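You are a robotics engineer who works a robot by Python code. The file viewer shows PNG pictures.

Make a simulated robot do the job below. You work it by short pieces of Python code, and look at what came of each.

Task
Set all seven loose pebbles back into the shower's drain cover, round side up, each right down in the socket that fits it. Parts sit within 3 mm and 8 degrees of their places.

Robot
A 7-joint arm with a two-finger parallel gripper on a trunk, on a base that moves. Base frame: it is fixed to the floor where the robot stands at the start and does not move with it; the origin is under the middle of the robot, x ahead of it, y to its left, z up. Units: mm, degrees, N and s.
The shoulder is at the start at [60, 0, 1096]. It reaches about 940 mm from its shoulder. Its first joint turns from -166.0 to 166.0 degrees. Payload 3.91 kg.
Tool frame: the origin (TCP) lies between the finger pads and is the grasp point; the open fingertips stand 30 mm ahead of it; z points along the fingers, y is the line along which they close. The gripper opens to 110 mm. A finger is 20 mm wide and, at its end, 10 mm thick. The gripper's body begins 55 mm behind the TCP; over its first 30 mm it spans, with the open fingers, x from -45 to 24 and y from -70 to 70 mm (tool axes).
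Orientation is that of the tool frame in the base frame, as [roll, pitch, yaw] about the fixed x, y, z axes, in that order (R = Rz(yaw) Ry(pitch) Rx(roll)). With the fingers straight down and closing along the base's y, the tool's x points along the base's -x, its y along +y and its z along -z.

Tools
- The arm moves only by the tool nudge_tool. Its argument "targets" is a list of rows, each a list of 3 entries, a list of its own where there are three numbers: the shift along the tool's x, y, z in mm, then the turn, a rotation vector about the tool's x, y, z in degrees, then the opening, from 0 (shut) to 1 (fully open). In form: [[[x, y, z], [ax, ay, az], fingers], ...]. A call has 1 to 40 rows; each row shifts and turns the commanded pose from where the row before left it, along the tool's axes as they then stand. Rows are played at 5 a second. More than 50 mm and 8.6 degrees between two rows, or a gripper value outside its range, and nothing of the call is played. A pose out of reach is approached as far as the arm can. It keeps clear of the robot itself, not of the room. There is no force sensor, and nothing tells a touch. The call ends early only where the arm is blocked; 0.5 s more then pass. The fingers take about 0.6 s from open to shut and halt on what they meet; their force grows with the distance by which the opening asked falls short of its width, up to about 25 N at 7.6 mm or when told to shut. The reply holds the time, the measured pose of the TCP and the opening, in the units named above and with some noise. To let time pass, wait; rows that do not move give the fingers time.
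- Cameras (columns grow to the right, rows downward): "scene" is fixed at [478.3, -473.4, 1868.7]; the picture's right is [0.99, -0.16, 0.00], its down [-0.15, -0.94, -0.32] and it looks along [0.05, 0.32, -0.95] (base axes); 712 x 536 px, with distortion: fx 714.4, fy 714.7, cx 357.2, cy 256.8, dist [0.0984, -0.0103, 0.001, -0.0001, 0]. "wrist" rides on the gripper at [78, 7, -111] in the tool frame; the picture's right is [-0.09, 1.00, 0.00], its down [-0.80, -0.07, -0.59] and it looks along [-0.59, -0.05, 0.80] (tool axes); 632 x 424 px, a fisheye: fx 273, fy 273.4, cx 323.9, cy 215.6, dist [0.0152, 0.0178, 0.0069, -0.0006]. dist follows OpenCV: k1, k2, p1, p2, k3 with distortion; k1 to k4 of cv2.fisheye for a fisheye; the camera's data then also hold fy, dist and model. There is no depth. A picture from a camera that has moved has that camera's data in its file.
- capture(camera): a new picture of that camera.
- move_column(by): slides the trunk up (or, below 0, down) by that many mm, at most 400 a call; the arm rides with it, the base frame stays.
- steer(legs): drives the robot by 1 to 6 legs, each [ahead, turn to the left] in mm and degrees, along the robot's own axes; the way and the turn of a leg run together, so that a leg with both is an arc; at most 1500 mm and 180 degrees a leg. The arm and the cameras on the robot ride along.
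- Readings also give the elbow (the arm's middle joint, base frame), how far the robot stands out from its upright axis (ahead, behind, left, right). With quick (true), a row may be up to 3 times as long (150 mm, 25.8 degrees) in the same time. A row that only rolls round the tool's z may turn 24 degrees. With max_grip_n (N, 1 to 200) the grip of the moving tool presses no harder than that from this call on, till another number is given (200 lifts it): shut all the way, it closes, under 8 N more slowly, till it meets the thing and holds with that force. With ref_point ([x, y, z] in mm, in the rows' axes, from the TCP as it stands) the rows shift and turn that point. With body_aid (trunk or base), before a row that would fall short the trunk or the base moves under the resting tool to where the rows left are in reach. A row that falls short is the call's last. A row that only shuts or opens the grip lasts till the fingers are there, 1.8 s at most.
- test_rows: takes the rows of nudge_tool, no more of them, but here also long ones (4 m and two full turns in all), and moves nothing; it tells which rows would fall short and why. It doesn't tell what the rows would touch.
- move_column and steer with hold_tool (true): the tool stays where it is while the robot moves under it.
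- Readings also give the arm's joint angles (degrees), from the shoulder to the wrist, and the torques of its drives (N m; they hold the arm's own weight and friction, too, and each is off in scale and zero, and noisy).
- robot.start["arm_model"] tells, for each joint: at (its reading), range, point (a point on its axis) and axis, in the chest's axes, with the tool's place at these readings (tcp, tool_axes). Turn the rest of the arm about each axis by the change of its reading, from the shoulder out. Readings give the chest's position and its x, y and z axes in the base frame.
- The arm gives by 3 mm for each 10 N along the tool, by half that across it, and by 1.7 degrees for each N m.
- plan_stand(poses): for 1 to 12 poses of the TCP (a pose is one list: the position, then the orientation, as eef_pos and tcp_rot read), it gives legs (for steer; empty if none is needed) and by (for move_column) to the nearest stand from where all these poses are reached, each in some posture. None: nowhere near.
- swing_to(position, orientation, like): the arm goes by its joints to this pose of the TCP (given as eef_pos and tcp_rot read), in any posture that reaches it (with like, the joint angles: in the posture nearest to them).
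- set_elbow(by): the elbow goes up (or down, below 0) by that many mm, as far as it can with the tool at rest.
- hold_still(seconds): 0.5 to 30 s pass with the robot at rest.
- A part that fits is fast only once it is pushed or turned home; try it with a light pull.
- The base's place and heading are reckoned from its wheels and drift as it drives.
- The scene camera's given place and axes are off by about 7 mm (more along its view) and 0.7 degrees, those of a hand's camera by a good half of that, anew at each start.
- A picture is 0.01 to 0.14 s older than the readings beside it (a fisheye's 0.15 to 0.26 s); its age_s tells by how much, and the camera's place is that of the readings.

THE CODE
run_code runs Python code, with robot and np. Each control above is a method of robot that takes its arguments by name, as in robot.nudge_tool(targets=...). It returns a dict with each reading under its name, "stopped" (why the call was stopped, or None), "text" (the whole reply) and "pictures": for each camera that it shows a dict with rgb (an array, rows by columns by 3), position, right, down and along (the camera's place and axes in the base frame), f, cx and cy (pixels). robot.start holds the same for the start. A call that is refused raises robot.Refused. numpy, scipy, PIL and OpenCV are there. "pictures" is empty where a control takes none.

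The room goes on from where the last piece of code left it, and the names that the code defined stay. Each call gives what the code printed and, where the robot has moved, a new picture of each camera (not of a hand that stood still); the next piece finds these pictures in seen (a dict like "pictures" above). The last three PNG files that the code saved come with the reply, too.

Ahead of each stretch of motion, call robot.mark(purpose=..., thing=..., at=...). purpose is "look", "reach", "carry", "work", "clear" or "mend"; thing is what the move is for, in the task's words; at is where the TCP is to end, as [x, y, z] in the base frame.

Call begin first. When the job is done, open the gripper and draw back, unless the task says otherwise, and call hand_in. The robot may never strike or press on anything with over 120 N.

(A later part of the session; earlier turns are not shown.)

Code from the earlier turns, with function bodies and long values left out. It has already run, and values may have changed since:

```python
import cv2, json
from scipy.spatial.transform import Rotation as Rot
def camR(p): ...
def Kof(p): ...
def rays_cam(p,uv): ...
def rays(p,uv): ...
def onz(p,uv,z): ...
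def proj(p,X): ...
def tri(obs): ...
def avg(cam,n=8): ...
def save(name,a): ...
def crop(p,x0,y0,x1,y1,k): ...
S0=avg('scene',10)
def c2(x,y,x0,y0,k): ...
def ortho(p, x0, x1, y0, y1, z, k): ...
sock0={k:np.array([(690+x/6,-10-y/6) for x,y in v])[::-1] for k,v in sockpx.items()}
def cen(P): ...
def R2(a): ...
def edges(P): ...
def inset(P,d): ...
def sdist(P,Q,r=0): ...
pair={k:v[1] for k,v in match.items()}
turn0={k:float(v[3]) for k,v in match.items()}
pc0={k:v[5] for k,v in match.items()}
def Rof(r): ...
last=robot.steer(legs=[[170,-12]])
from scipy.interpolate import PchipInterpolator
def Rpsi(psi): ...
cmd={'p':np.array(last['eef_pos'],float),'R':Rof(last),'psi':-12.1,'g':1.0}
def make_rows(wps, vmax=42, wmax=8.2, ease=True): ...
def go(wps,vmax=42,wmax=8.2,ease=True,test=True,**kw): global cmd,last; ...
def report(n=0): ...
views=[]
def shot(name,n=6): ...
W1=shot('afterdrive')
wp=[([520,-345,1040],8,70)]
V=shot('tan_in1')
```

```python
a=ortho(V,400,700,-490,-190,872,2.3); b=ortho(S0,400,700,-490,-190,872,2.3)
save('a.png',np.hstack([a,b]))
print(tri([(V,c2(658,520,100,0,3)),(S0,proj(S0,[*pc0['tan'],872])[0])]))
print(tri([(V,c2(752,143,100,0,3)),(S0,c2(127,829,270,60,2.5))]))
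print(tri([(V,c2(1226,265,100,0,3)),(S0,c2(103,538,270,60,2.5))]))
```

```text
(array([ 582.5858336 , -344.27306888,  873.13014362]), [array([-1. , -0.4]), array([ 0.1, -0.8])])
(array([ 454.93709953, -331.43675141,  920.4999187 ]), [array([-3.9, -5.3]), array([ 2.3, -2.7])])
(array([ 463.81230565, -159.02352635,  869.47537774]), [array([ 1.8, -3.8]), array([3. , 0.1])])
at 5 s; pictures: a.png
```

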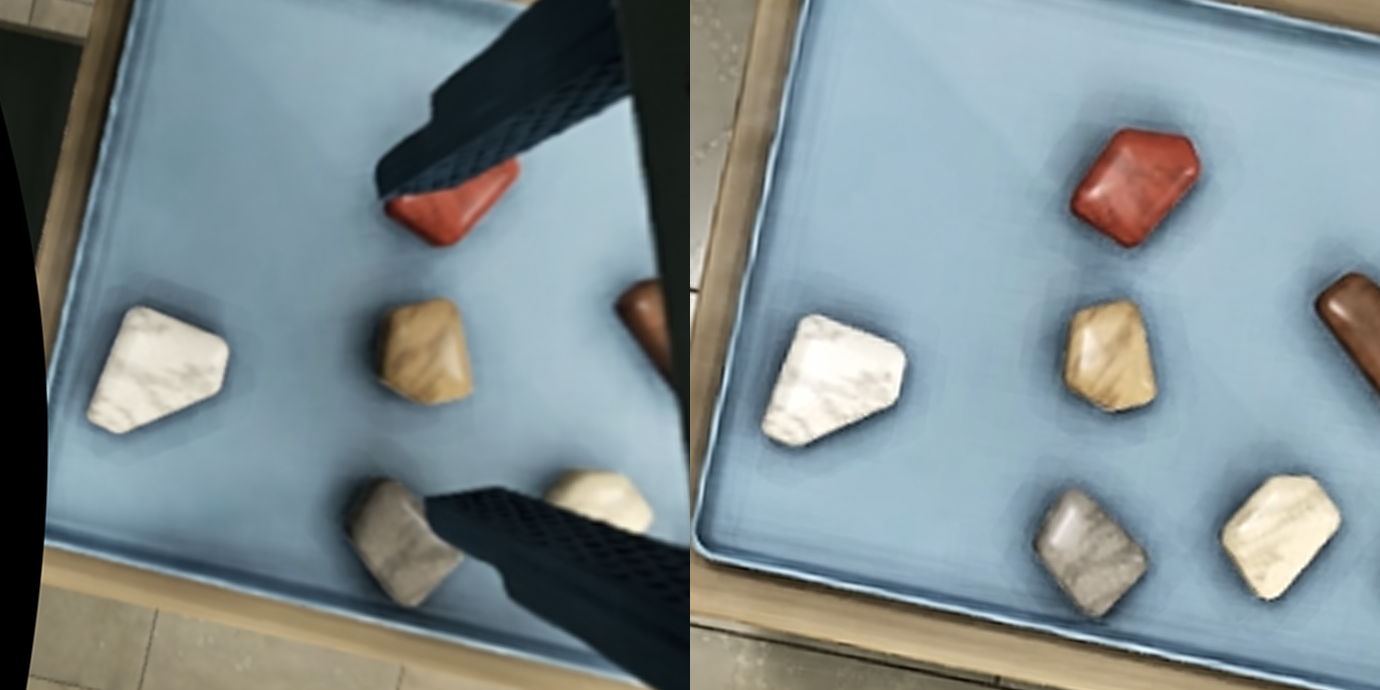

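```python
go([([588,-342,935],14.3,64)],test=False,vmax=30)
V=shot('tan_in2')
save('a.png',crop(V,180,0,480,270,4))
print(V['position'],V['tcp'])
```

```text
rows 5 t 6.2 pos [586.6, -340.6, 935.7] err [-1.4  1.4  0.7] rot err [ 0.22 -0.05 -0.1 ] w 63.7 stopped None 
  q [15.3, 33.7, -16.7, 109.8, 14.9, 38.7, -67.4] tq [-0.63, -19.04, -1.77, -5.37, -0.03, 0.1, 0.05]
[ 510.1 -355.2 1047.6] [ 586.6 -340.6  935.7]
at 6 s; pictures: scene, wrist, a.png
```

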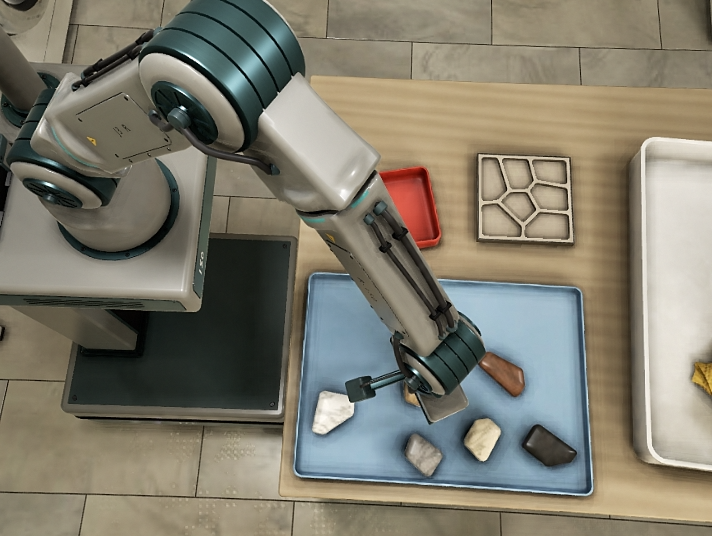

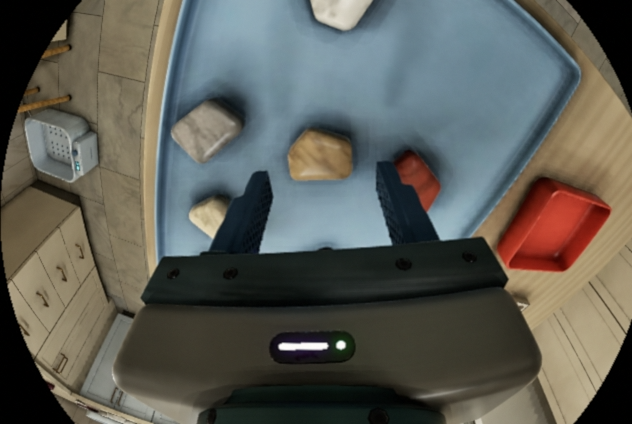

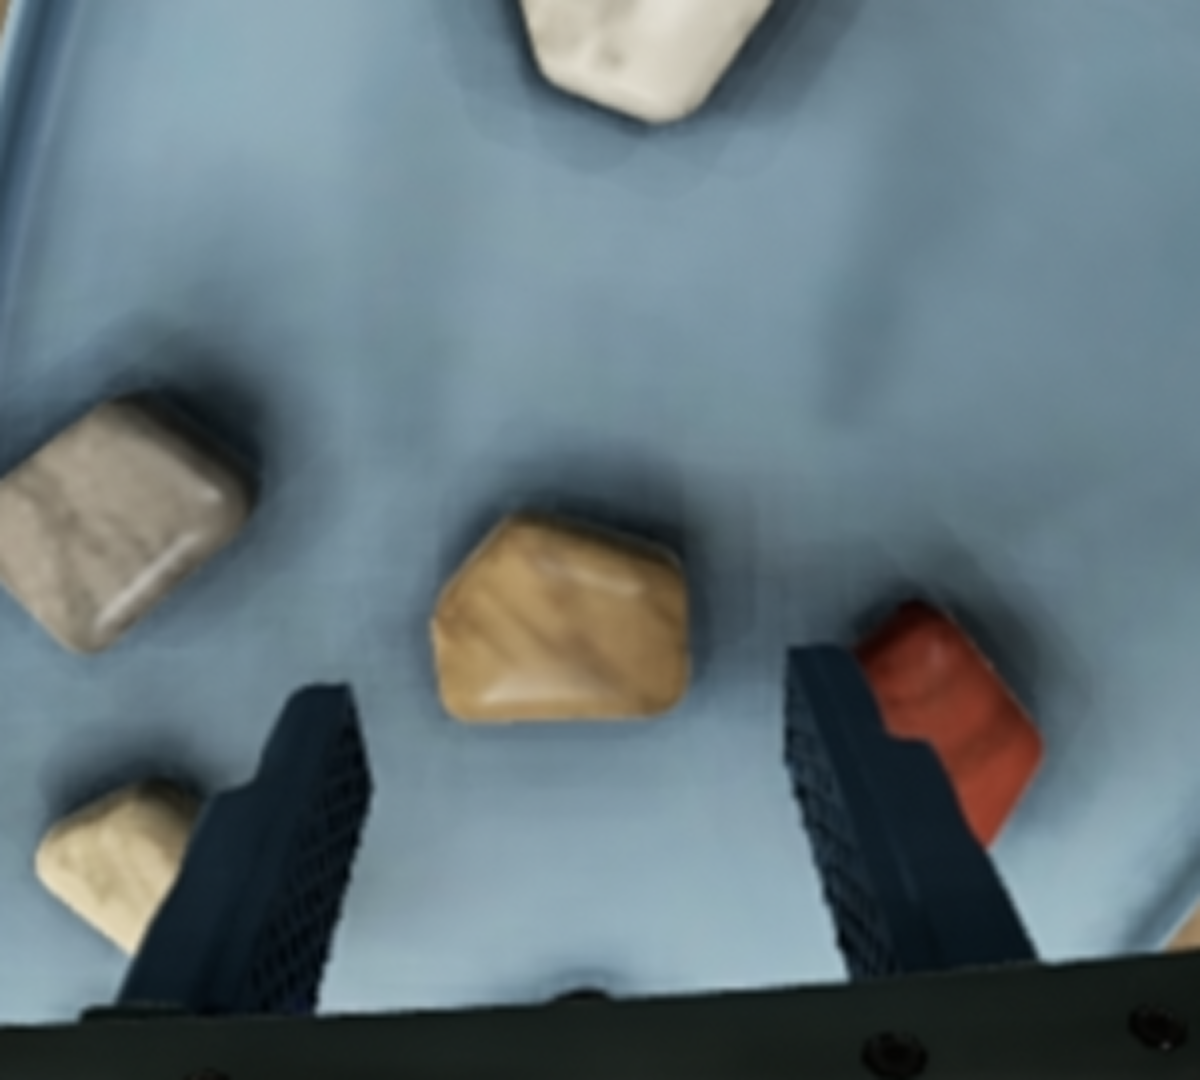

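```python
for v in views:
    print(v['name'],(v['R'].T@(v['position']-v['tcp'])).round(2), Rot.from_matrix(v['R'].T@camR(v)).as_rotvec(degrees=True).round(2))
def toolcam(v,t,R):
    p=dict(v); p['position']=np.array(t,float); p['right'],p['down'],p['along']=R.T; return p
t_nom=np.mean([v['R'].T@(v['position']-v['tcp']) for v in views],0); R_nom=Rot.from_matrix([v['R'].T@camR(v) for v in views]).mean().as_matrix()
tc=toolcam(V,t_nom,R_nom)
def draw(p,box,k,polys,gain=1,gamma=1):
    x0,y0,x1,y1=box; im=crop(p,x0,y0,x1,y1,k); im=np.clip(255*(np.clip(im*gain,0,None)/255)**gamma,0,255).astype(np.uint8).copy()
    for uv,col,mode in polys:
        q=((np.asarray(uv)-[x0,y0]+.5)*k-.5)
        if mode=='pt':
            for a in q: cv2.circle(im,tuple(np.round(a*16).astype(int)),24,col,-1,cv2.LINE_AA,4)
        else: cv2.polylines(im,[np.round(q*16).astype(np.int32)],mode=='closed',col,1,cv2.LINE_AA,4)
    return im
tiles=[]
for v in [views[0],views[2]]:
    w=v['width']/2; polys=[]
    for sg in(-1,1):
        polys.append((proj(tc,[[10,sg*w,-30],[10,sg*w,0],[10,sg*w,30],[-10,sg*w,30],[-10,sg*w,0],[-10,sg*w,-30]]),(0,255,0),'open'))
        polys.append((proj(tc,[[10,sg*w,30],[10,sg*(w+10),30]]),(255,0,0),'open'))
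    tiles.append(draw(v,(170,145,480,265),5,polys,gamma=.55))
save('a.png',np.vstack(tiles))
```

```text
afterdrive [  78.18    7.42 -111.16] [-27.68 -30.19  91.48]
tan_in1 [  78.35    8.06 -109.67] [-27.46 -30.17  91.5 ]
tan_in2 [  77.55    5.   -112.02] [-27.47 -30.06  91.48]
at 6 s; pictures: a.png
```

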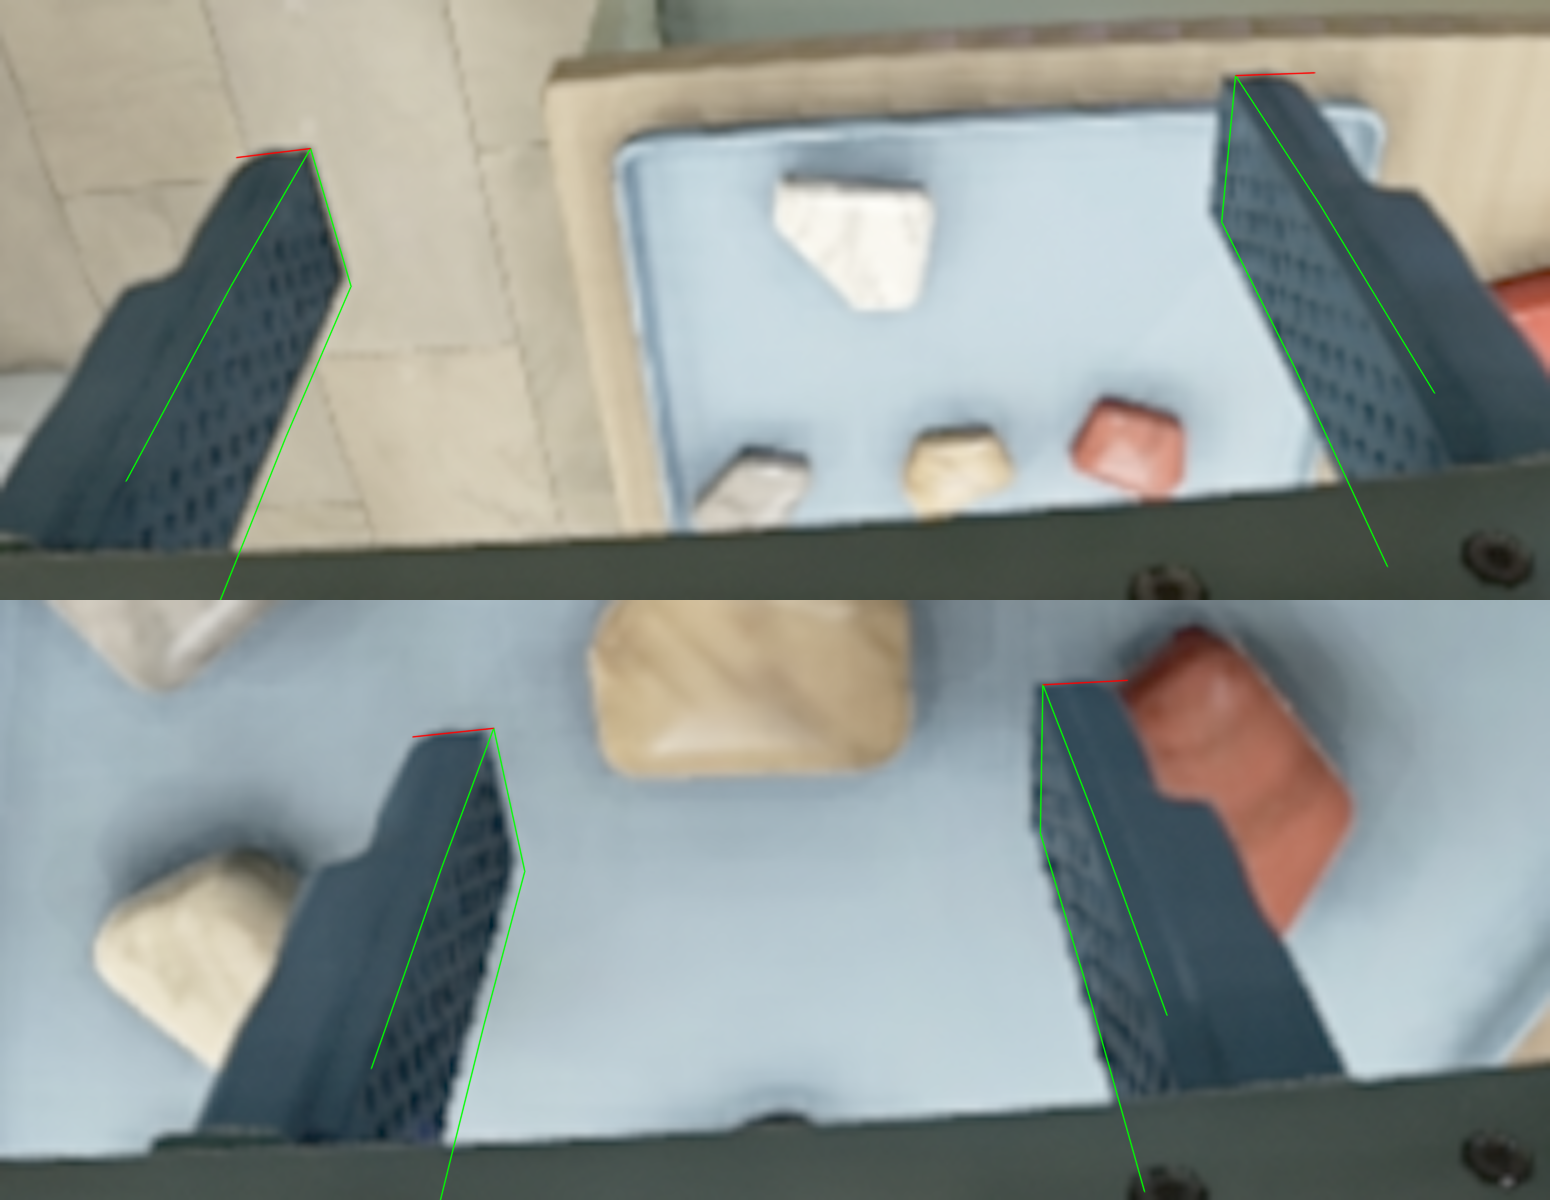

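```python
print(last['pictures'].keys())
for k,p in last['pictures'].items(): print(k,p['position'],p['age_s'])
print('seen',seen['wrist']['position'],seen['wrist']['along'])
for i in range(3):
    r=robot.capture(camera='wrist'); p=r['pictures']['wrist']; print(p['position'],p['along'],p['right'],p['age_s'],r['taken'])
am=robot.start['arm_model']
def fk(q,r=None):
    T=np.eye(4)
    for i in range(7):
        a=np.array(am['axis'][i],float); a/=np.linalg.norm(a); c=np.array(am['point'][i],float)
        R=Rot.from_rotvec(a*np.radians(q[i]-am['at'][i])).as_matrix(); M=np.eye(4); M[:3,:3]=R; M[:3,3]=c-R@c; T=T@M
    M=np.eye(4); M[:3,:3]=np.array(am['tool_axes']).T; M[:3,3]=am['tcp']; T=T@M
    if r is not None:
        C=np.eye(4); C[:3,:3]=np.array(r['chest axes']).T; C[:3,3]=r['chest position']; T=C@T
    return T
print(last['text']); print(fk(last['joint angles'],last))
print([m for m in dir(robot) if not m.startswith('_')])
```

```text
dict_keys([])
seen [ 510.1 -355.2 1047.6] [ 0.5857  0.097  -0.8047]
[ 510.1 -355.2 1047.6] [ 0.5857  0.097  -0.8047] [-0.1596  0.9872  0.0029] 0.215 
[ 510.1 -355.2 1047.6] [ 0.5857  0.097  -0.8047] [-0.1596  0.9872  0.0029] 0.215 
[ 510.1 -355.2 1047.6] [ 0.5857  0.097  -0.8047] [-0.1596  0.9872  0.0029] 0.215 
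clock: 6.2
eef_pos: [586.6, -340.6, 935.7]
tcp_rot: [179.8, 0.1, -165.8]
width: 63.7
joint angles: [15.3, 33.7, -16.7, 109.8, 14.9, 38.7, -67.4]
joint torques: [-0.63, -19.04, -1.77, -5.37, -0.03, 0.1, 0.05]
elbow: [432.0, -149.1, 1392.1]
joints allow a turn about the tool's z of: [280.0, -170.0]
trunk travel left (down, up): [-541.0, 69.0]
robot x, y, heading: [165.0, -16.1, -11.9]
stands out: [542.0, 258.0, 258.0, 289.0]
chest position: [164.7, -17.6, 1094.7]
chest axes: [[0.9776, -0.2106, 0.0], [0.2106, 0.9776, 0.0], [0.0, 0.0, 1.0]]
[[-9.69611965e-01 -2.44757617e-01 -6.90584347e-04  5.87761800e+02]
 [-2.44758569e-01  9.69609192e-01  2.32296902e-03 -3.42236759e+02]
 [ 1.01017100e-04  2.42127395e-03 -9.99997069e-01  9.34936331e+02]
 [ 0.00000000e+00  0.00000000e+00  0.00000000e+00  1.00000000e+00]]
['Refused', 'start']
at 6 s; pictures: none, as the robot has not moved
```

```python
V=views[2]; V1=views[1]
def big(p,box,k,gamma=.7): return draw(p,box,k,[],gamma=gamma)
save('a.png',np.vstack([big(V,(160,85,280,175),9),big(V,(265,110,385,200),9)]))
save('b.png',np.hstack([big(V,(180,175,260,245),9),big(V,(380,140,460,210),9)]))
```

```text
at 6 s; pictures: a.png, b.png
```

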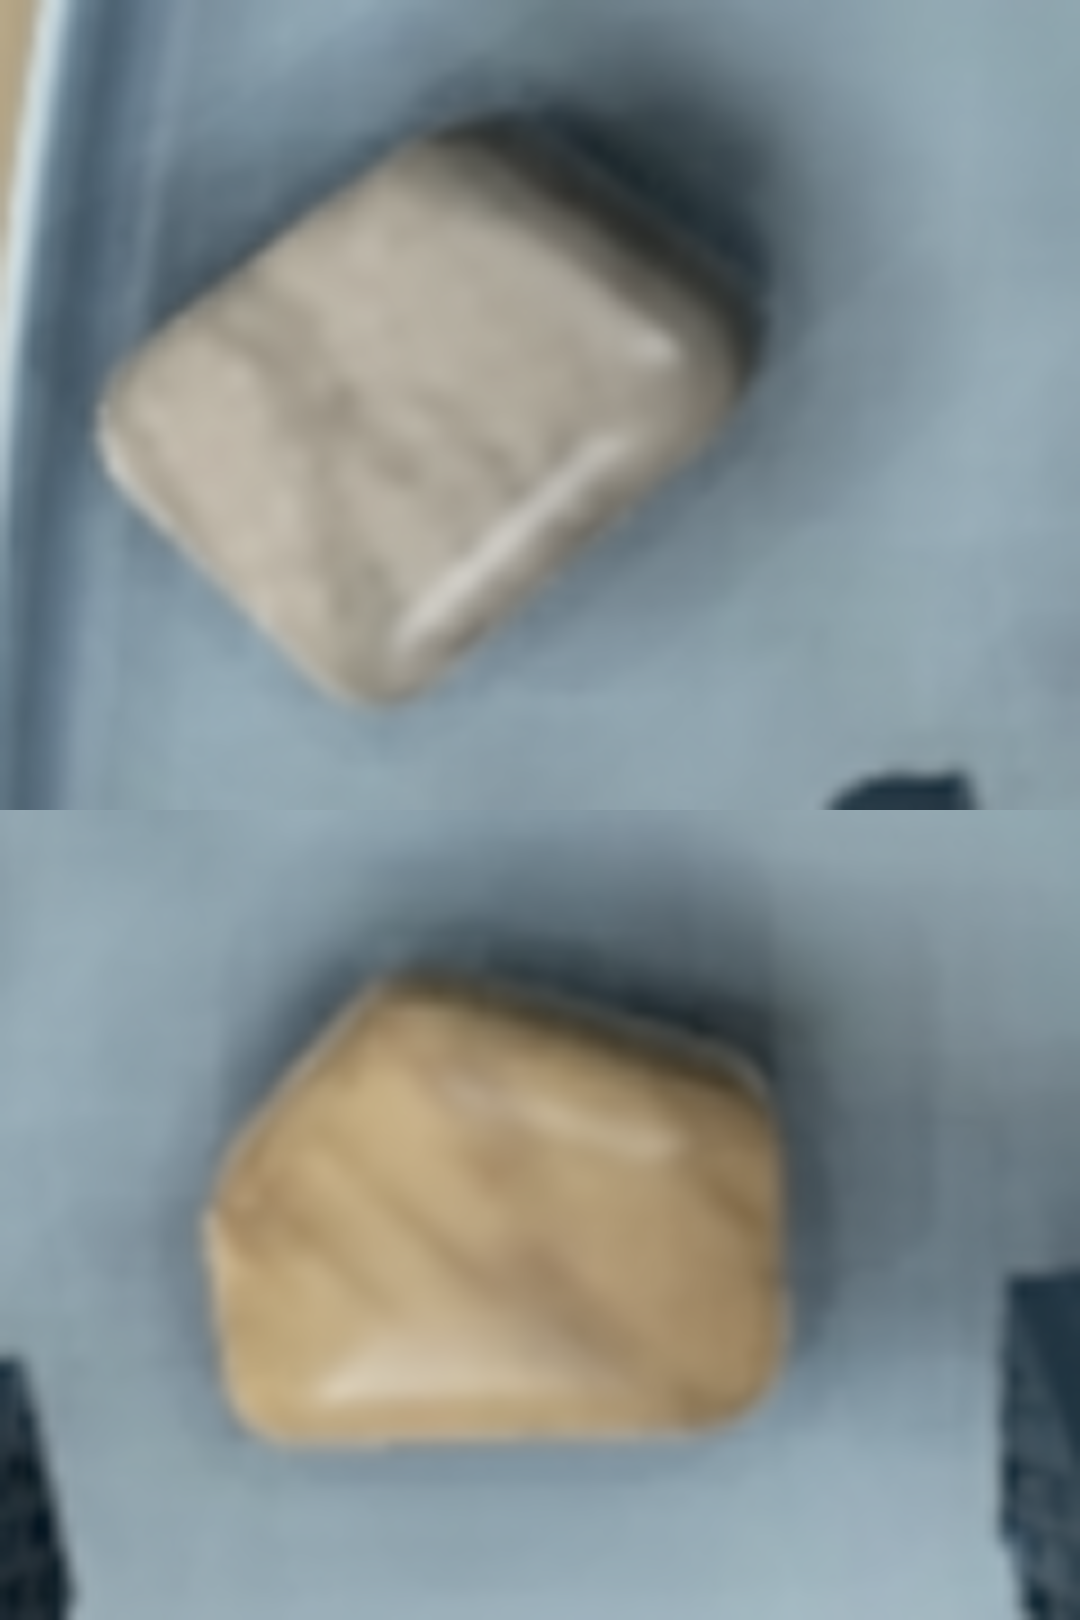

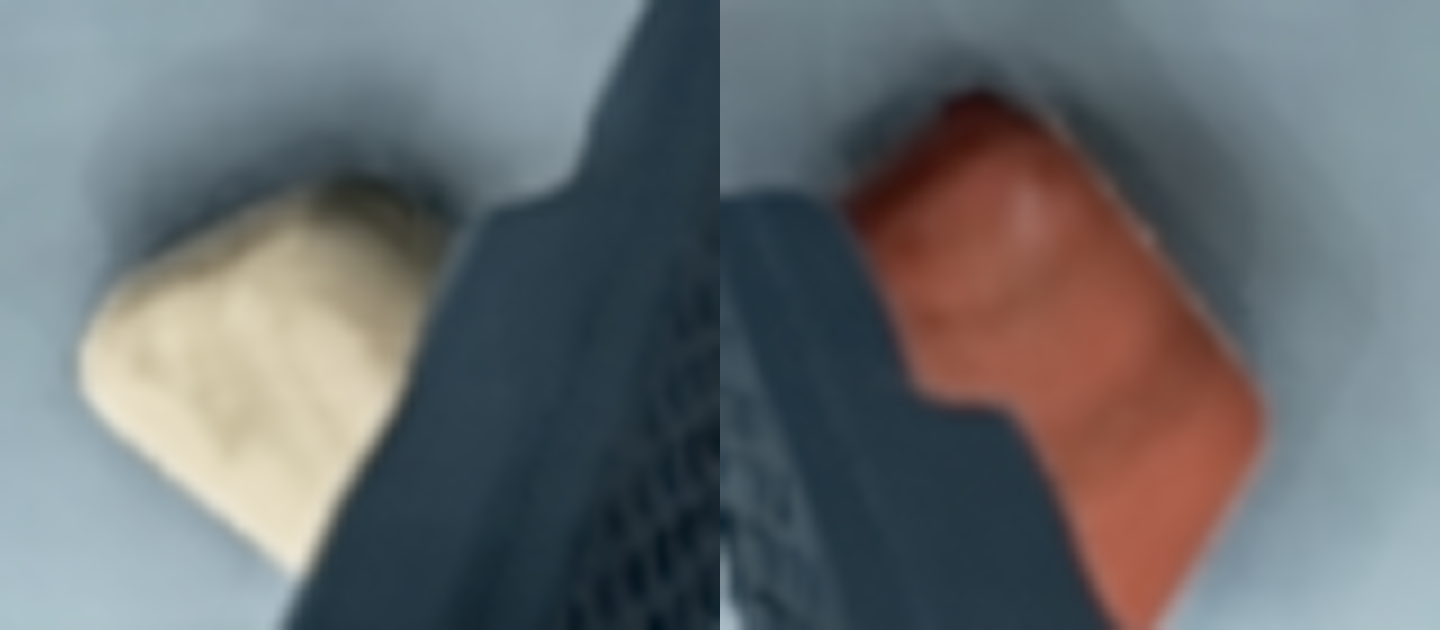

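```python
from scipy.ndimage import map_coordinates, gaussian_filter1d
PAR={}; PRI={}
def addp(k,v,s,mu=None):
    PAR[k]=np.array(v,float).ravel().copy(); PRI[k]=((np.array(v if mu is None else mu,float)).ravel().copy(),np.ones(len(PAR[k]))*np.array(s,float))
def rv(a): return cv2.Rodrigues(np.radians(np.asarray(a,float)))[0]
addp('he',np.zeros(6),[3,3,3,.35,.35,.35]); addp('sc',np.zeros(6),[7,7,9,.6,.6,.6])
t_nom=np.array([78,7,-111.]); R_nom=Rot.from_matrix([v['R'].T@camR(v) for v in views]).mean().as_matrix()
def toolpose(v,P):
    d=P['v_'+v['name']]; return v['cmd']['p']+d[:3], rv(d[3:])@v['cmd']['R']
def cam(v,P,frame='world'):
    if v['model']!='fisheye':
        d=P['sc']; return v['position']+d[:3], rv(d[3:])@v['R0']
    d=P['he']; t=t_nom+d[:3]; R=rv(d[3:])@R_nom
    if frame=='tool': return t,R
    p,Rt=toolpose(v,P); return p+Rt@t, Rt@R
def pj(v,o,R,X):
    c=(X-o)@R
    if v['model']=='fisheye':
        r=np.hypot(c[:,0],c[:,1]); th=np.arctan2(r,c[:,2]); k=v['dist']; t2=th*th
        s=th*(1+t2*(k[0]+t2*(k[1]+t2*(k[2]+t2*k[3]))))/np.maximum(r,1e-9)
        return np.c_[v['f']*s*c[:,0]+v['cx'],v['fy']*s*c[:,1]+v['cy']]
    x=c[:,0]/c[:,2]; y=c[:,1]/c[:,2]; k1,k2,p1,p2,k3=v['dist']; r2=x*x+y*y; f=1+k1*r2+k2*r2**2
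    return np.c_[v['f']*(x*f+2*p1*x*y+p2*(r2+2*x*x))+v['cx'],v['fy']*(y*f+p1*(r2+2*y*y)+2*p2*x*y)+v['cy']]
def calib(v,frame='world'):
    o,R=cam(v,PAR,frame); return toolcam(v,o,R)
def vkeys(v,frame='world'): return ['sc'] if v['model']!='fisheye' else (['he'] if frame=='tool' else ['he','v_'+v['name']])
S0['R0']=camR(S0); S0['name']='S0'
def regview(v,s=(.4,.4,.4,.1,.1,.1)): addp('v_'+v['name'],np.zeros(6),s)
for v in views: regview(v)
PRI['v_afterdrive'][1][:]=[1,1,1,.2,.2,.2]
def poly_from(x):
    n=len(x)//2; a=np.radians(x[:n]); N=np.c_[np.cos(a),np.sin(a)]; return N,x[n:]
def verts(N,h):
    N0=np.roll(N,1,0); h0=np.roll(h,1); det=N0[:,0]*N[:,1]-N0[:,1]*N[:,0]
    return np.c_[(h0*N[:,1]-h*N0[:,1])/det,(N0[:,0]*h-N[:,0]*h0)/det]
def outline(x,r,cnt,nc=3):
    # samples of a rounded polygon: points, normals, tag (edge index, or -1 for corners)
    N,h=poly_from(x); n=len(h); C=verts(N,h-r); pts=[]; nn=[]; tag=[]
    for i in range(n):
        a0=np.radians(x[i-1] if i else x[n-1]); da=(np.radians(x[i])-a0)%(2*np.pi)
        if nc:
            a=a0+da*(np.arange(nc)+.5)/nc; m=np.c_[np.cos(a),np.sin(a)]; pts.append(C[i]+r*m); nn.append(m); tag+=[-1]*nc
        t=(np.arange(cnt[i])+.5)/cnt[i]; pts.append(C[i]+t[:,None]*(C[(i+1)%n]-C[i])+r*N[i]); nn.append(np.tile(N[i],(cnt[i],1))); tag+=[i]*cnt[i]
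    return np.vstack(pts),np.vstack(nn),np.array(tag)
CNT={}
for k in pair:
    Pp=sock0[pair[k]]; Pp=Pp-cen(Pp)[0]; N,h=edges(Pp)
    addp('sh_'+k,np.r_[np.degrees(np.arctan2(N[:,1],N[:,0])),h+.3],np.r_[[4]*len(h),[2]*len(h)])
    addp('po_'+k,[*pc0[k],-turn0[k]],[20,20,10])
    CNT[k]=np.maximum(2,((np.linalg.norm(np.roll(Pp,-1,0)-Pp,axis=1)-6)/2.5).astype(int))
addp('prof',[10,7,6,5],[6,3,3,3])  # wall height, shoulder inset, shoulder height, corner radius
addp('ztray',[852],20)
def sil(k,P,o,pose,z0,Rb=None,tb=None):
    h1,a,b,r=P['prof']; p,n,tag=outline(P['sh_'+k],r,CNT[k]); R=R2(pose[2]); p=p@R.T+pose[:2]; n=n@R.T
    if Rb is not None: o=Rb.T@(o-tb)
    c=((p-o[:2])*n).sum(1); t=np.arctan2(b*np.maximum(c,0),a*(o[2]-z0-h1-b/2))
    X=np.c_[p-n*(a*(1-np.cos(t)))[:,None],np.where(c>0,z0+h1+b*np.sin(t),z0)]
    T=np.c_[-n[:,1],n[:,0],np.zeros(len(n))]
    if Rb is not None: X=X@Rb.T+tb; T=T@Rb.T
    return X,T,c,tag
# a block: view, function giving 3D points and tangents, keys
BL={}
def grip_mask(v):
    if v['model']!='fisheye': return np.zeros(v['rgb'].shape[:2],np.uint8)
    if 'mask' in v: return v['mask']
    m=np.zeros((424,632),np.uint8); tc=calib(v,'tool'); w=v['width']/2
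    cv2.fillPoly(m,[np.array([(156,253),(320,246),(484,233),(512,285),(548,370),(545,424),(105,424),(110,350),(138,295)],np.int32)],1)
    mb=m.copy()
    for sg in(-1,1):
        for (z0,z1,th,xx) in [(0,30.3,10.5,10.3),(-50,8,17,11)]:
            X=[[x,sg*(w+y),z] for x in(-xx,xx) for y in(-.2,th) for z in(z0,z1)]
            cv2.fillConvexPoly(m,cv2.convexHull(np.round(proj(tc,X)).astype(np.int32)),1)
    yy,xx=np.mgrid[:424,:632]; m[np.hypot(xx-324,yy-216)>305]=1
    v['mask']=cv2.dilate(m,np.ones((5,5),np.uint8)); v['bodymask']=mb; return v['mask']
def search(b,P,rng=3.):
    v=b['v']; o,R=cam(v,P,b['frame']); X,T,w=b['fn'](P,o); uv=pj(v,o,R,X); t=pj(v,o,R,X+T*.3)-uv
    tl=np.linalg.norm(t,axis=1); t/=tl[:,None]; nrm=np.c_[-t[:,1],t[:,0]]   # outward for CCW outlines seen from above
    s=np.arange(-rng-1.5,rng+1.51,.1); H,W=v['rgb'].shape[:2]
    if 'spl' not in v:
        from scipy.ndimage import spline_filter
        v['spl']=[spline_filter(v['rgb'][...,c].astype(float),3) for c in range(3)]
    prof=0
    for dt in(-.8,0,.8):
        q=uv[:,None]+s[None,:,None]*nrm[:,None]+dt*t[:,None]
        prof=prof+np.stack([map_coordinates(v['spl'][c],[q[...,1],q[...,0]],order=3,prefilter=False,mode='nearest') for c in range(3)],-1)/3
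    g=gaussian_filter1d(prof,4,axis=1,order=1)*10; L=g@[.3,.55,.15]; ch=g[...,2]-g[...,0]
    kind=b['kind']
    if kind=='peb': sc=np.hypot(L,1.5*np.maximum(ch,0))
    elif kind=='up': sc=np.maximum(L,0)
    elif kind=='down': sc=np.maximum(-L,0)
    elif kind=='chroma': sc=np.maximum(ch,0)*2
    else: sc=np.linalg.norm(g,axis=2)/1.7
    sc2=sc*np.exp(-.5*(s/(rng*1.2))**2); sc2[:,np.abs(s)>rng]=0; i=sc2.argmax(1)
    for _ in range(12):
        ar=np.arange(len(i)); i=np.clip(i+(sc[ar,np.minimum(i+1,len(s)-1)]>sc[ar,i])-1*(sc[ar,np.maximum(i-1,0)]>sc[ar,i]),0,len(s)-1)
    st=sc[np.arange(len(i)),i]; m=uv+s[i][:,None]*nrm
    ok=(np.abs(s[i])<rng)&(st>b.get('thr',5))&(w>0)&(uv[:,0]>3)&(uv[:,0]<W-4)&(uv[:,1]>3)&(uv[:,1]<H-4)
    mk=b['mask'](v) if 'mask' in b else grip_mask(v)
    ui=np.clip(np.round(uv).astype(int),0,[W-1,H-1]); ok&=mk[ui[:,1],ui[:,0]]==0
    b['ok']=ok; b['m']=m[ok]; b['n']=nrm[ok]; b['w']=(w*np.clip(st/15,0,1))[ok]/b.get('sig',.5)
def resid(b,P):
    v=b['v']; o,R=cam(v,P,b['frame']); X=b['fn'](P,o)[0][b['ok']]
    return ((pj(v,o,R,X)-b['m'])*b['n']).sum(1)
EXTRA={}
def solve(names=None,free=None,its=3,rng=None,verbose=True,cov=False):
    bs=[b for n,b in BL.items() if names is None or n in names]
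    keys=sorted({k for b in bs for k in b['keys']}|{k for e in EXTRA.values() for k in e[1] if names is None})
    if free is not None: keys=[k for k in keys if k in free]
    off={}; n=0
    for k in keys: off[k]=n; n+=len(PAR[k])
    for it in range(its):
        if rng is not None:
            for b in bs: search(b,PAR,rng[min(it,len(rng)-1)])
        H=np.zeros((n,n)); g=np.zeros(n)
        for k in keys:
            sl=slice(off[k],off[k]+len(PAR[k])); mu,s=PRI[k]; H[sl,sl]+=np.diag(1/s**2); g[sl]+=(PAR[k]-mu)/s**2
        def acc(f,ks,wf):
            r0=f(PAR); J=[]; idx=[]
            for k in ks:
                if k not in off: continue
                for j in range(len(PAR[k])):
                    old=PAR[k][j]; PAR[k][j]=old+1e-3; J.append((f(PAR)-r0)/1e-3); PAR[k][j]=old; idx.append(off[k]+j)
            if not idx: return
            J=np.array(J).T; w2=wf(r0); H[np.ix_(idx,idx)]+=J.T@(J*w2[:,None]); g[idx]+=J.T@(r0*w2)
        c=.5 if rng is None else max(.4,rng[min(it,len(rng)-1)]/4)
        for b in bs:
            if b['ok'].sum()>0: acc(lambda P:resid(b,P),b['keys'],lambda r:b['w']**2/(1+(r/c)**2))
        for f,ks in EXTRA.values():
            if all(k in PAR for k in ks): acc(f,ks,lambda r:np.ones(len(r)))
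        dx=-np.linalg.solve(H,g)
        for k in keys: PAR[k]+=dx[off[k]:off[k]+len(PAR[k])]
    C=np.linalg.inv(H); SD={k:np.sqrt(np.diag(C))[off[k]:off[k]+len(PAR[k])] for k in keys}
    if verbose:
        rr=np.concatenate([resid(b,PAR) for b in bs if b['ok'].sum()]); print('n',len(rr),'median abs px',np.median(np.abs(rr)).round(3),'step',np.abs(dx).max().round(3))
    return SD
def add_peb(v,k):
    def fn(P,o):
        X,T,c,tag=sil(k,P,o,P['po_'+k],P['ztray'][0]); return X,T,np.where(c<0,.7,1.)*np.where(tag<0,.6,1)
    BL[(v['name'],k)]=dict(v=v,fn=fn,frame='world',kind='peb',keys=vkeys(v)+['sh_'+k,'po_'+k,'prof','ztray'])
def show(v,box,k,gamma=.8,pts=True,only=None):
    polys=[]
    for n,b in BL.items():
        if b['v'] is v and (only is None or n[1] in only):
            o,R=cam(v,PAR,b['frame']); X=b['fn'](PAR,o)[0]
            polys.append((pj(v,o,R,X),(0,255,0),b.get('draw','closed')))
            if pts and 'm' in b: polys.append((b['m'],(255,0,255),'pt'))
    return draw(v,box,k,polys,gamma=gamma)
# first guess
for k in pair:
    PAR['po_'+k][:2]=onz(S0,proj(S0,[*pc0[k],872]),860)[0,:2]
    add_peb(S0,k)
solve(free=['po_'+k for k in pair],its=3,rng=[3,2,2])
for k in ['tan','grey','white','red']: add_peb(V1,k)
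for k in ['tan','grey','white','red','cream']: add_peb(V,k)
def shift_all(d):
    PAR['sc'][:3]+=d
    for k in pair: PAR['po_'+k][:2]+=d[:2]
    PAR['ztray']+=d[2]
shift_all(np.array([6,3,0.]))
save('a.png',np.vstack([show(V1,(200,10,440,220),4),show(V,(170,0,410,210),4)]))
```

```text
n 470 median abs px 0.568 step 0.285
at 6 s; pictures: a.png
```

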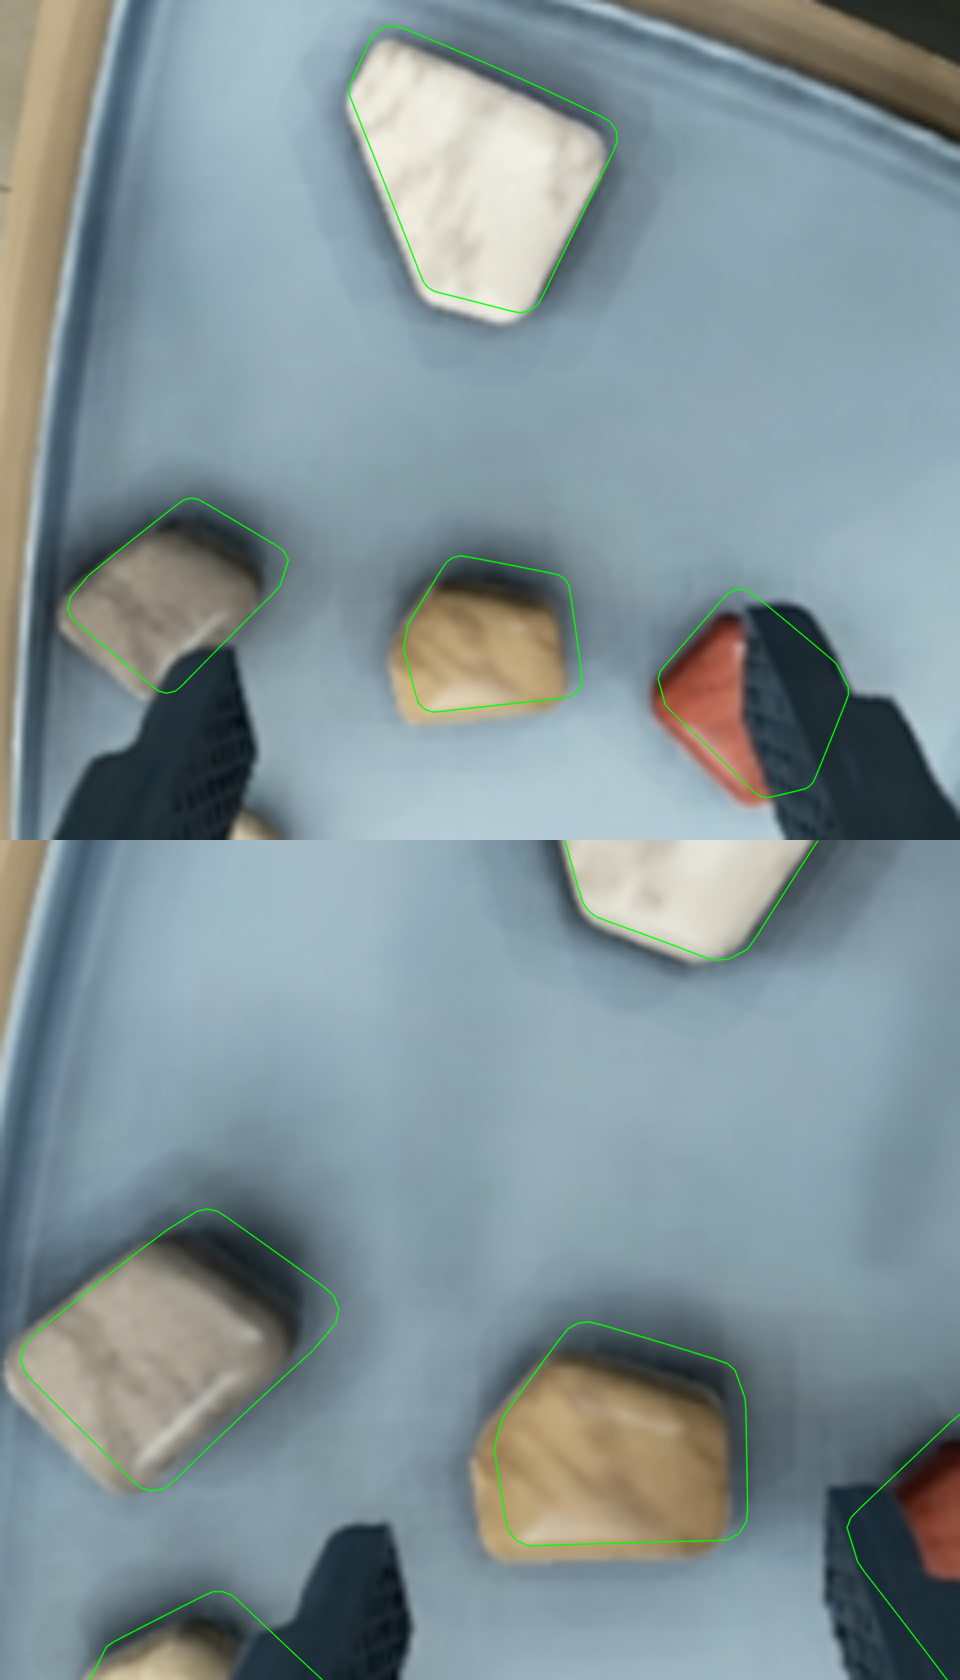

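```python
addp('fing',[10,10,30,0],[.5,.5,.3,.3])
def add_fing(v):
    addp('w_'+v['name'],[v['width'],0],[.25,.15])
    def fn(P,o):
        xa,xb,zt,dy=P['fing']; w=P['w_'+v['name']][0]/2+dy; y0=P['w_'+v['name']][1]; X=[];T=[]
        for sg in(-1,1):
            for y in np.linspace(4.5,2,3): X.append([xa,y0+sg*(w+y),zt]); T.append([0,-sg,0])
            for x in np.linspace(7,-7,8): X.append([x,y0+sg*w,zt]); T.append([-1,0,0])
            for z in np.linspace(25,-8,14): X.append([-xb,y0+sg*w,z]); T.append([0,0,-1])
        return np.array(X,float),np.array(T,float),np.ones(len(X))
    def mask(v): grip_mask(v); return cv2.dilate(v['bodymask'],np.ones((5,5),np.uint8))
    BL[(v['name'],'fing')]=dict(v=v,fn=fn,frame='tool',kind='any',keys=['he','fing','w_'+v['name']],mask=mask,draw='open',thr=10)
for v in views: add_fing(v)
solve(names=[n for n in BL if n[1]=='fing'],its=3,rng=[3,2,1.5]); print(PAR['he'].round(2),PAR['fing'].round(2))
for v in views: v.pop('mask',None)
shift_all(np.array([4,-2,0.]))
SD=solve(free=['sc','ztray']+['po_'+k for k in pair],its=3,rng=[5,4,3])
SD=solve(its=8,rng=[4,3,2.5,2,2,1.5])
def pr(*ks):
    for k in ks: print(k,PAR[k].round(2),'sd',SD[k].round(2) if k in SD else '')
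pr('he','sc','prof','ztray','fing','po_tan','sh_tan',*['v_'+v['name'] for v in views])
save('a.png',np.vstack([show(V1,(200,10,440,220),4),show(V,(170,0,410,210),4)]))
save('b.png',show(S0,(300,305,590,490),5))
```

```text
n 107 median abs px 0.109 step 0.119
[ 0.56  0.52 -2.56 -0.09  0.01 -0.09] [ 9.55  9.56 30.03  0.19]
n 1034 median abs px 0.321 step 2.651
n 1027 median abs px 0.098 step 0.332
he [ 1.06  0.28 -2.34 -0.16 -0.19 -0.14] sd [0.67 0.42 0.84 0.11 0.18 0.11]
sc [ 4.33  2.8  -0.13 -0.02 -0.12 -0.73] sd [5.54 5.31 4.53 0.3  0.32 0.14]
prof [8.69 7.17 5.66 7.55] sd [1.18 2.88 1.7  0.36]
ztray [860.73] sd [1.69]
fing [ 9.53  9.5  30.03  0.17] sd [0.36 0.36 0.3  0.22]
po_tan [ 591.64 -343.23  158.07] sd [1.59 1.27 1.93]
sh_tan [-147.13  -55.15   14.48   82.68  124.56   16.03   22.41   18.02   20.84
   23.04] sd [1.95 2.12 2.36 2.32 2.39 1.33 1.24 1.34 1.24 1.24]
v_afterdrive [0. 0. 0. 0. 0. 0.] sd 
v_tan_in1 [-0.33 -0.09  0.12 -0.02  0.01 -0.04] sd [0.34 0.32 0.36 0.09 0.09 0.08]
v_tan_in2 [ 0.29  0.08 -0.12  0.05 -0.03  0.05] sd [0.34 0.32 0.36 0.09 0.09 0.08]
at 6 s; pictures: a.png, b.png
```

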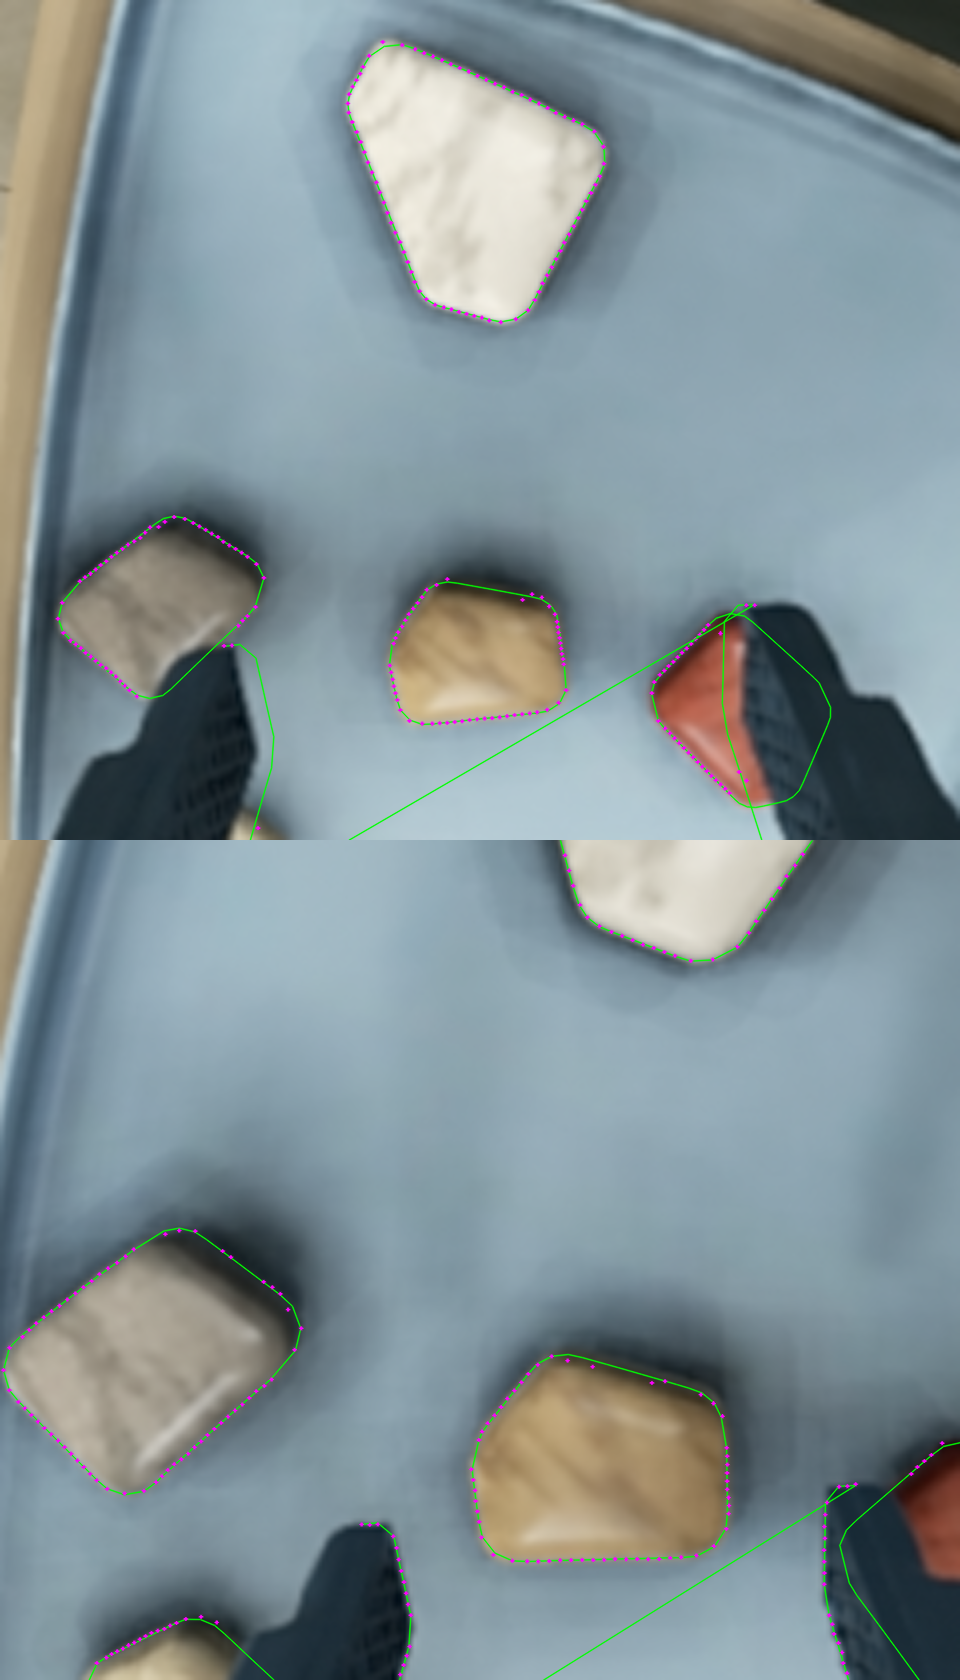

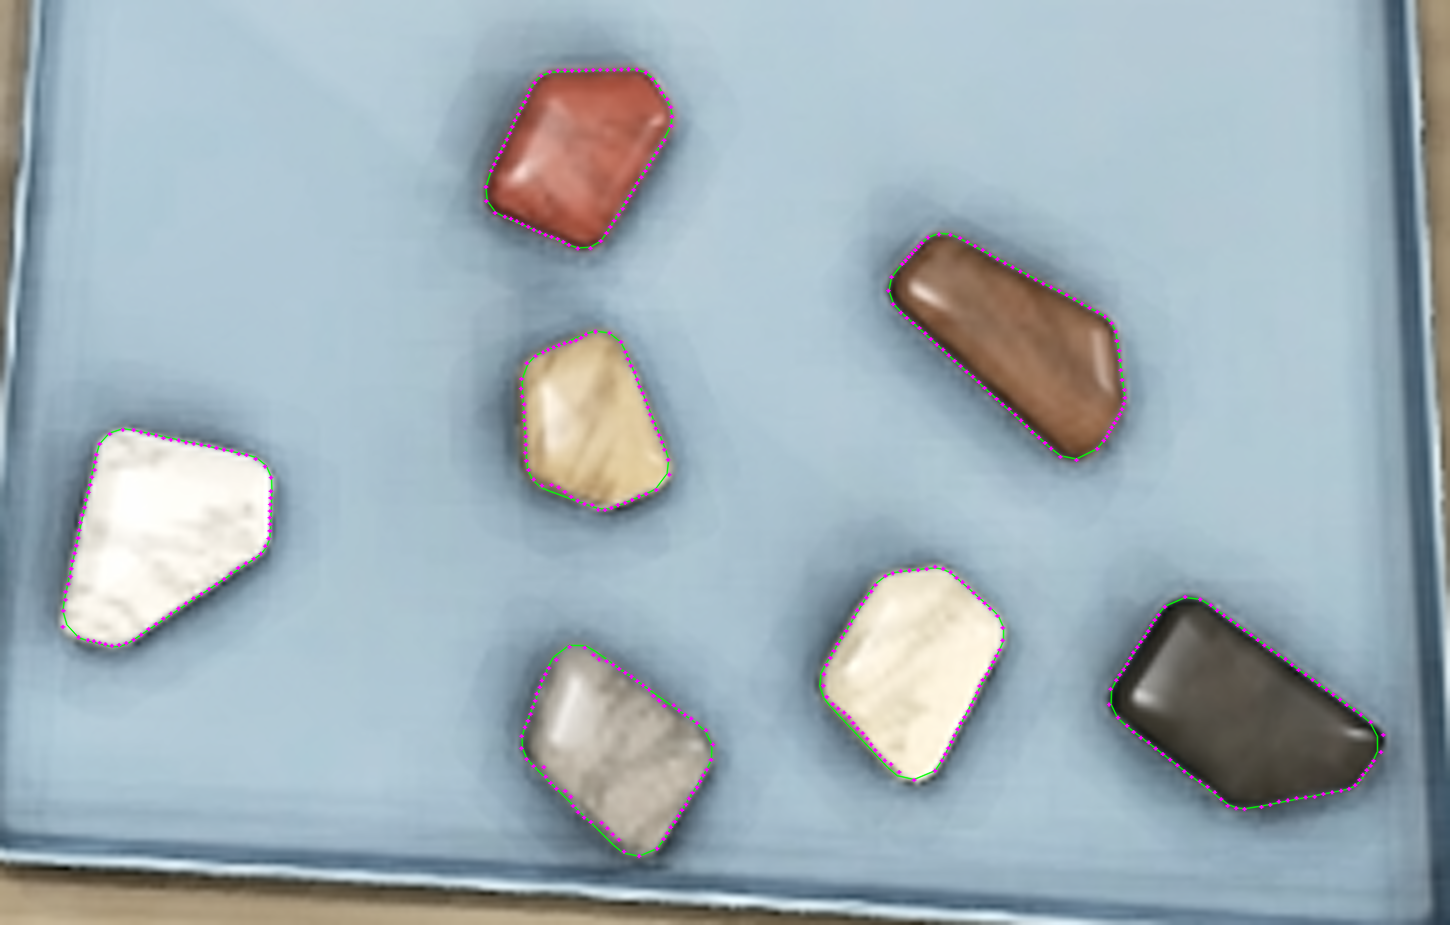

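```python
def settle():
    global last
    last=robot.hold_still(seconds=0.5); report()
settle()
V3=shot('tan_in3')
def gray(v): return (v['rgb']@np.array([.3,.55,.15])).astype(np.float32)
def shiftof(a,b,box):
    x0,y0,x1,y1=box; A=gray(a)[y0:y1,x0:x1]; B=gray(b)[y0:y1,x0:x1]
    M=np.eye(2,3,dtype=np.float32); cc,M=cv2.findTransformECC(A,B,M,cv2.MOTION_TRANSLATION,(3,100,1e-6),None,1); return M[:,2].round(3)
for box in [(275,115,365,190),(165,90,250,168),(300,0,380,40),(500,180,610,270)]: print(shiftof(V,V3,box))
print(V3['position'],fk(last['joint angles'],last)[:3,3].round(2))
```

```text
rows 0 t 6.7 pos [586.5, -340.6, 935.7] err [-1.5  1.4  0.7] rot err [ 0.22 -0.05 -0.1 ] w 63.7 stopped None 
  q [15.3, 33.7, -16.7, 109.9, 14.9, 38.7, -67.4] tq [-0.43, -18.85, -1.63, -5.59, 0.0, 0.04, 0.04]
[-0.055 -0.289]
[ 0.416 -0.173]
[-0.309  0.234]
[-0.363 -0.471]
[ 510.  -355.2 1047.6] [ 587.2  -341.86  934.47]
at 7 s; pictures: scene, wrist
```

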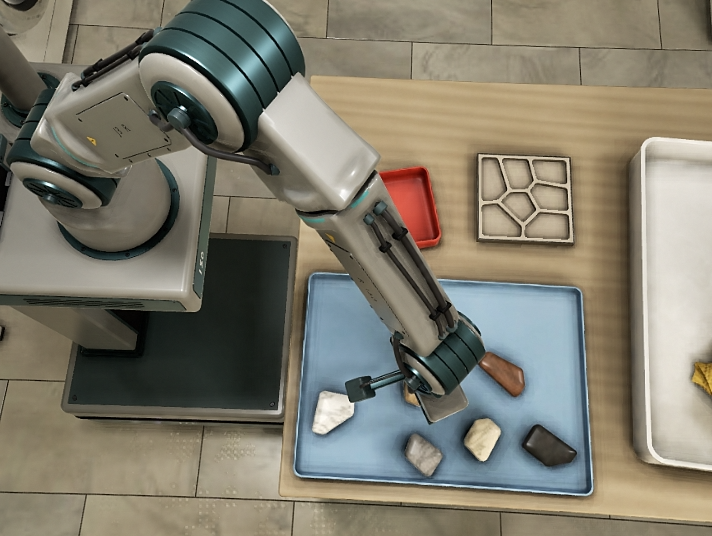

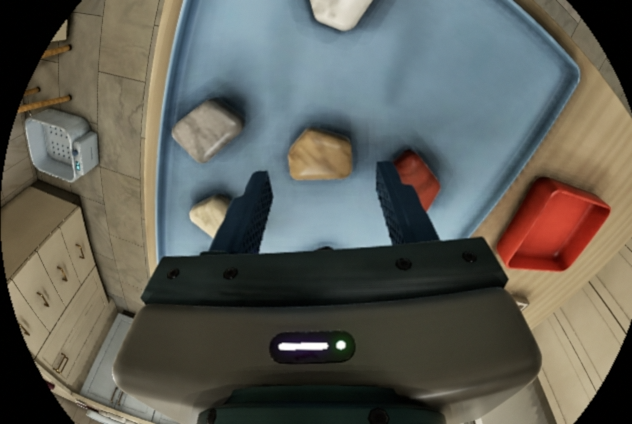

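```python
for n in [n for n in BL if n[0]=='tan_in2' or n==('tan_in1','fing')]: del BL[n]
views.remove(V) if False else None
regview(V3); PRI['v_tan_in1'][1][:3]=.7
V1['width']=74.5; V1.pop('mask',None)
for k in ['tan','grey','white','red','cream']: add_peb(V3,k)
add_fing(V3)
for k in ['tan','grey','white','red']: add_peb(W1,k)
# tray rim (bright crest) is left out; table edges serve for the cameras' tilt
SD=solve(its=6,rng=[3,2,2,1.5])
pr('he','sc','prof','ztray','fing','po_tan','sh_tan','v_afterdrive','v_tan_in1','v_tan_in3')
def wpoly(k,pose=None):
    N,h=poly_from(PAR['sh_'+k]); pose=PAR['po_'+k] if pose is None else pose
    return verts(N,h)@R2(pose[2]).T+pose[:2]
print(wpoly('tan').round(1), (PAR['sh_tan'][:5]+PAR['po_tan'][2]).round(1))
Sc=calib(S0)
print(onz(Sc,proj(S0,[[*cen(sock0['E'])[0],872]]),868))
save('a.png',show(W1,(290,160,430,260),8))
```

```text
n 1201 median abs px 0.1 step 0.168
he [ 0.9   0.37 -2.52 -0.14 -0.1  -0.13] sd [0.64 0.39 0.83 0.1  0.16 0.1 ]
sc [ 5.16  4.07 -4.01 -0.07 -0.06 -0.75] sd [5.48 5.23 3.51 0.3  0.31 0.13]
prof [8.64 6.91 6.   7.59] sd [0.95 2.86 1.58 0.36]
ztray [860.78] sd [1.34]
fing [ 9.57  9.51 30.02  0.2 ] sd [0.36 0.36 0.3  0.22]
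po_tan [ 591.14 -343.4   158.01] sd [1.54 1.28 1.92]
sh_tan [-146.79  -55.18   14.52   82.55  124.33   15.95   22.31   18.02   20.73
   23.01] sd [1.94 2.11 2.32 2.31 2.39 1.32 1.23 1.33 1.23 1.23]
v_afterdrive [-0.74  0.22  0.21  0.02  0.1   0.15] sd [0.89 0.84 0.91 0.15 0.15 0.11]
v_tan_in1 [-0.2  -0.22 -0.48  0.   -0.01 -0.03] sd [0.42 0.4  0.45 0.09 0.09 0.08]
v_tan_in3 [ 0.14  0.02  0.13  0.01 -0.03  0.02] sd [0.36 0.35 0.36 0.09 0.1  0.08]
[[ 611.2 -362.6]
 [ 602.4 -318. ]
 [ 575.5 -324.1]
 [ 571.3 -356. ]
 [ 590.8 -367. ]] [ 11.2 102.8 172.5 240.6 282.3]
[[794.81800139 -99.15943313 868.        ]]
at 7 s; pictures: a.png
```

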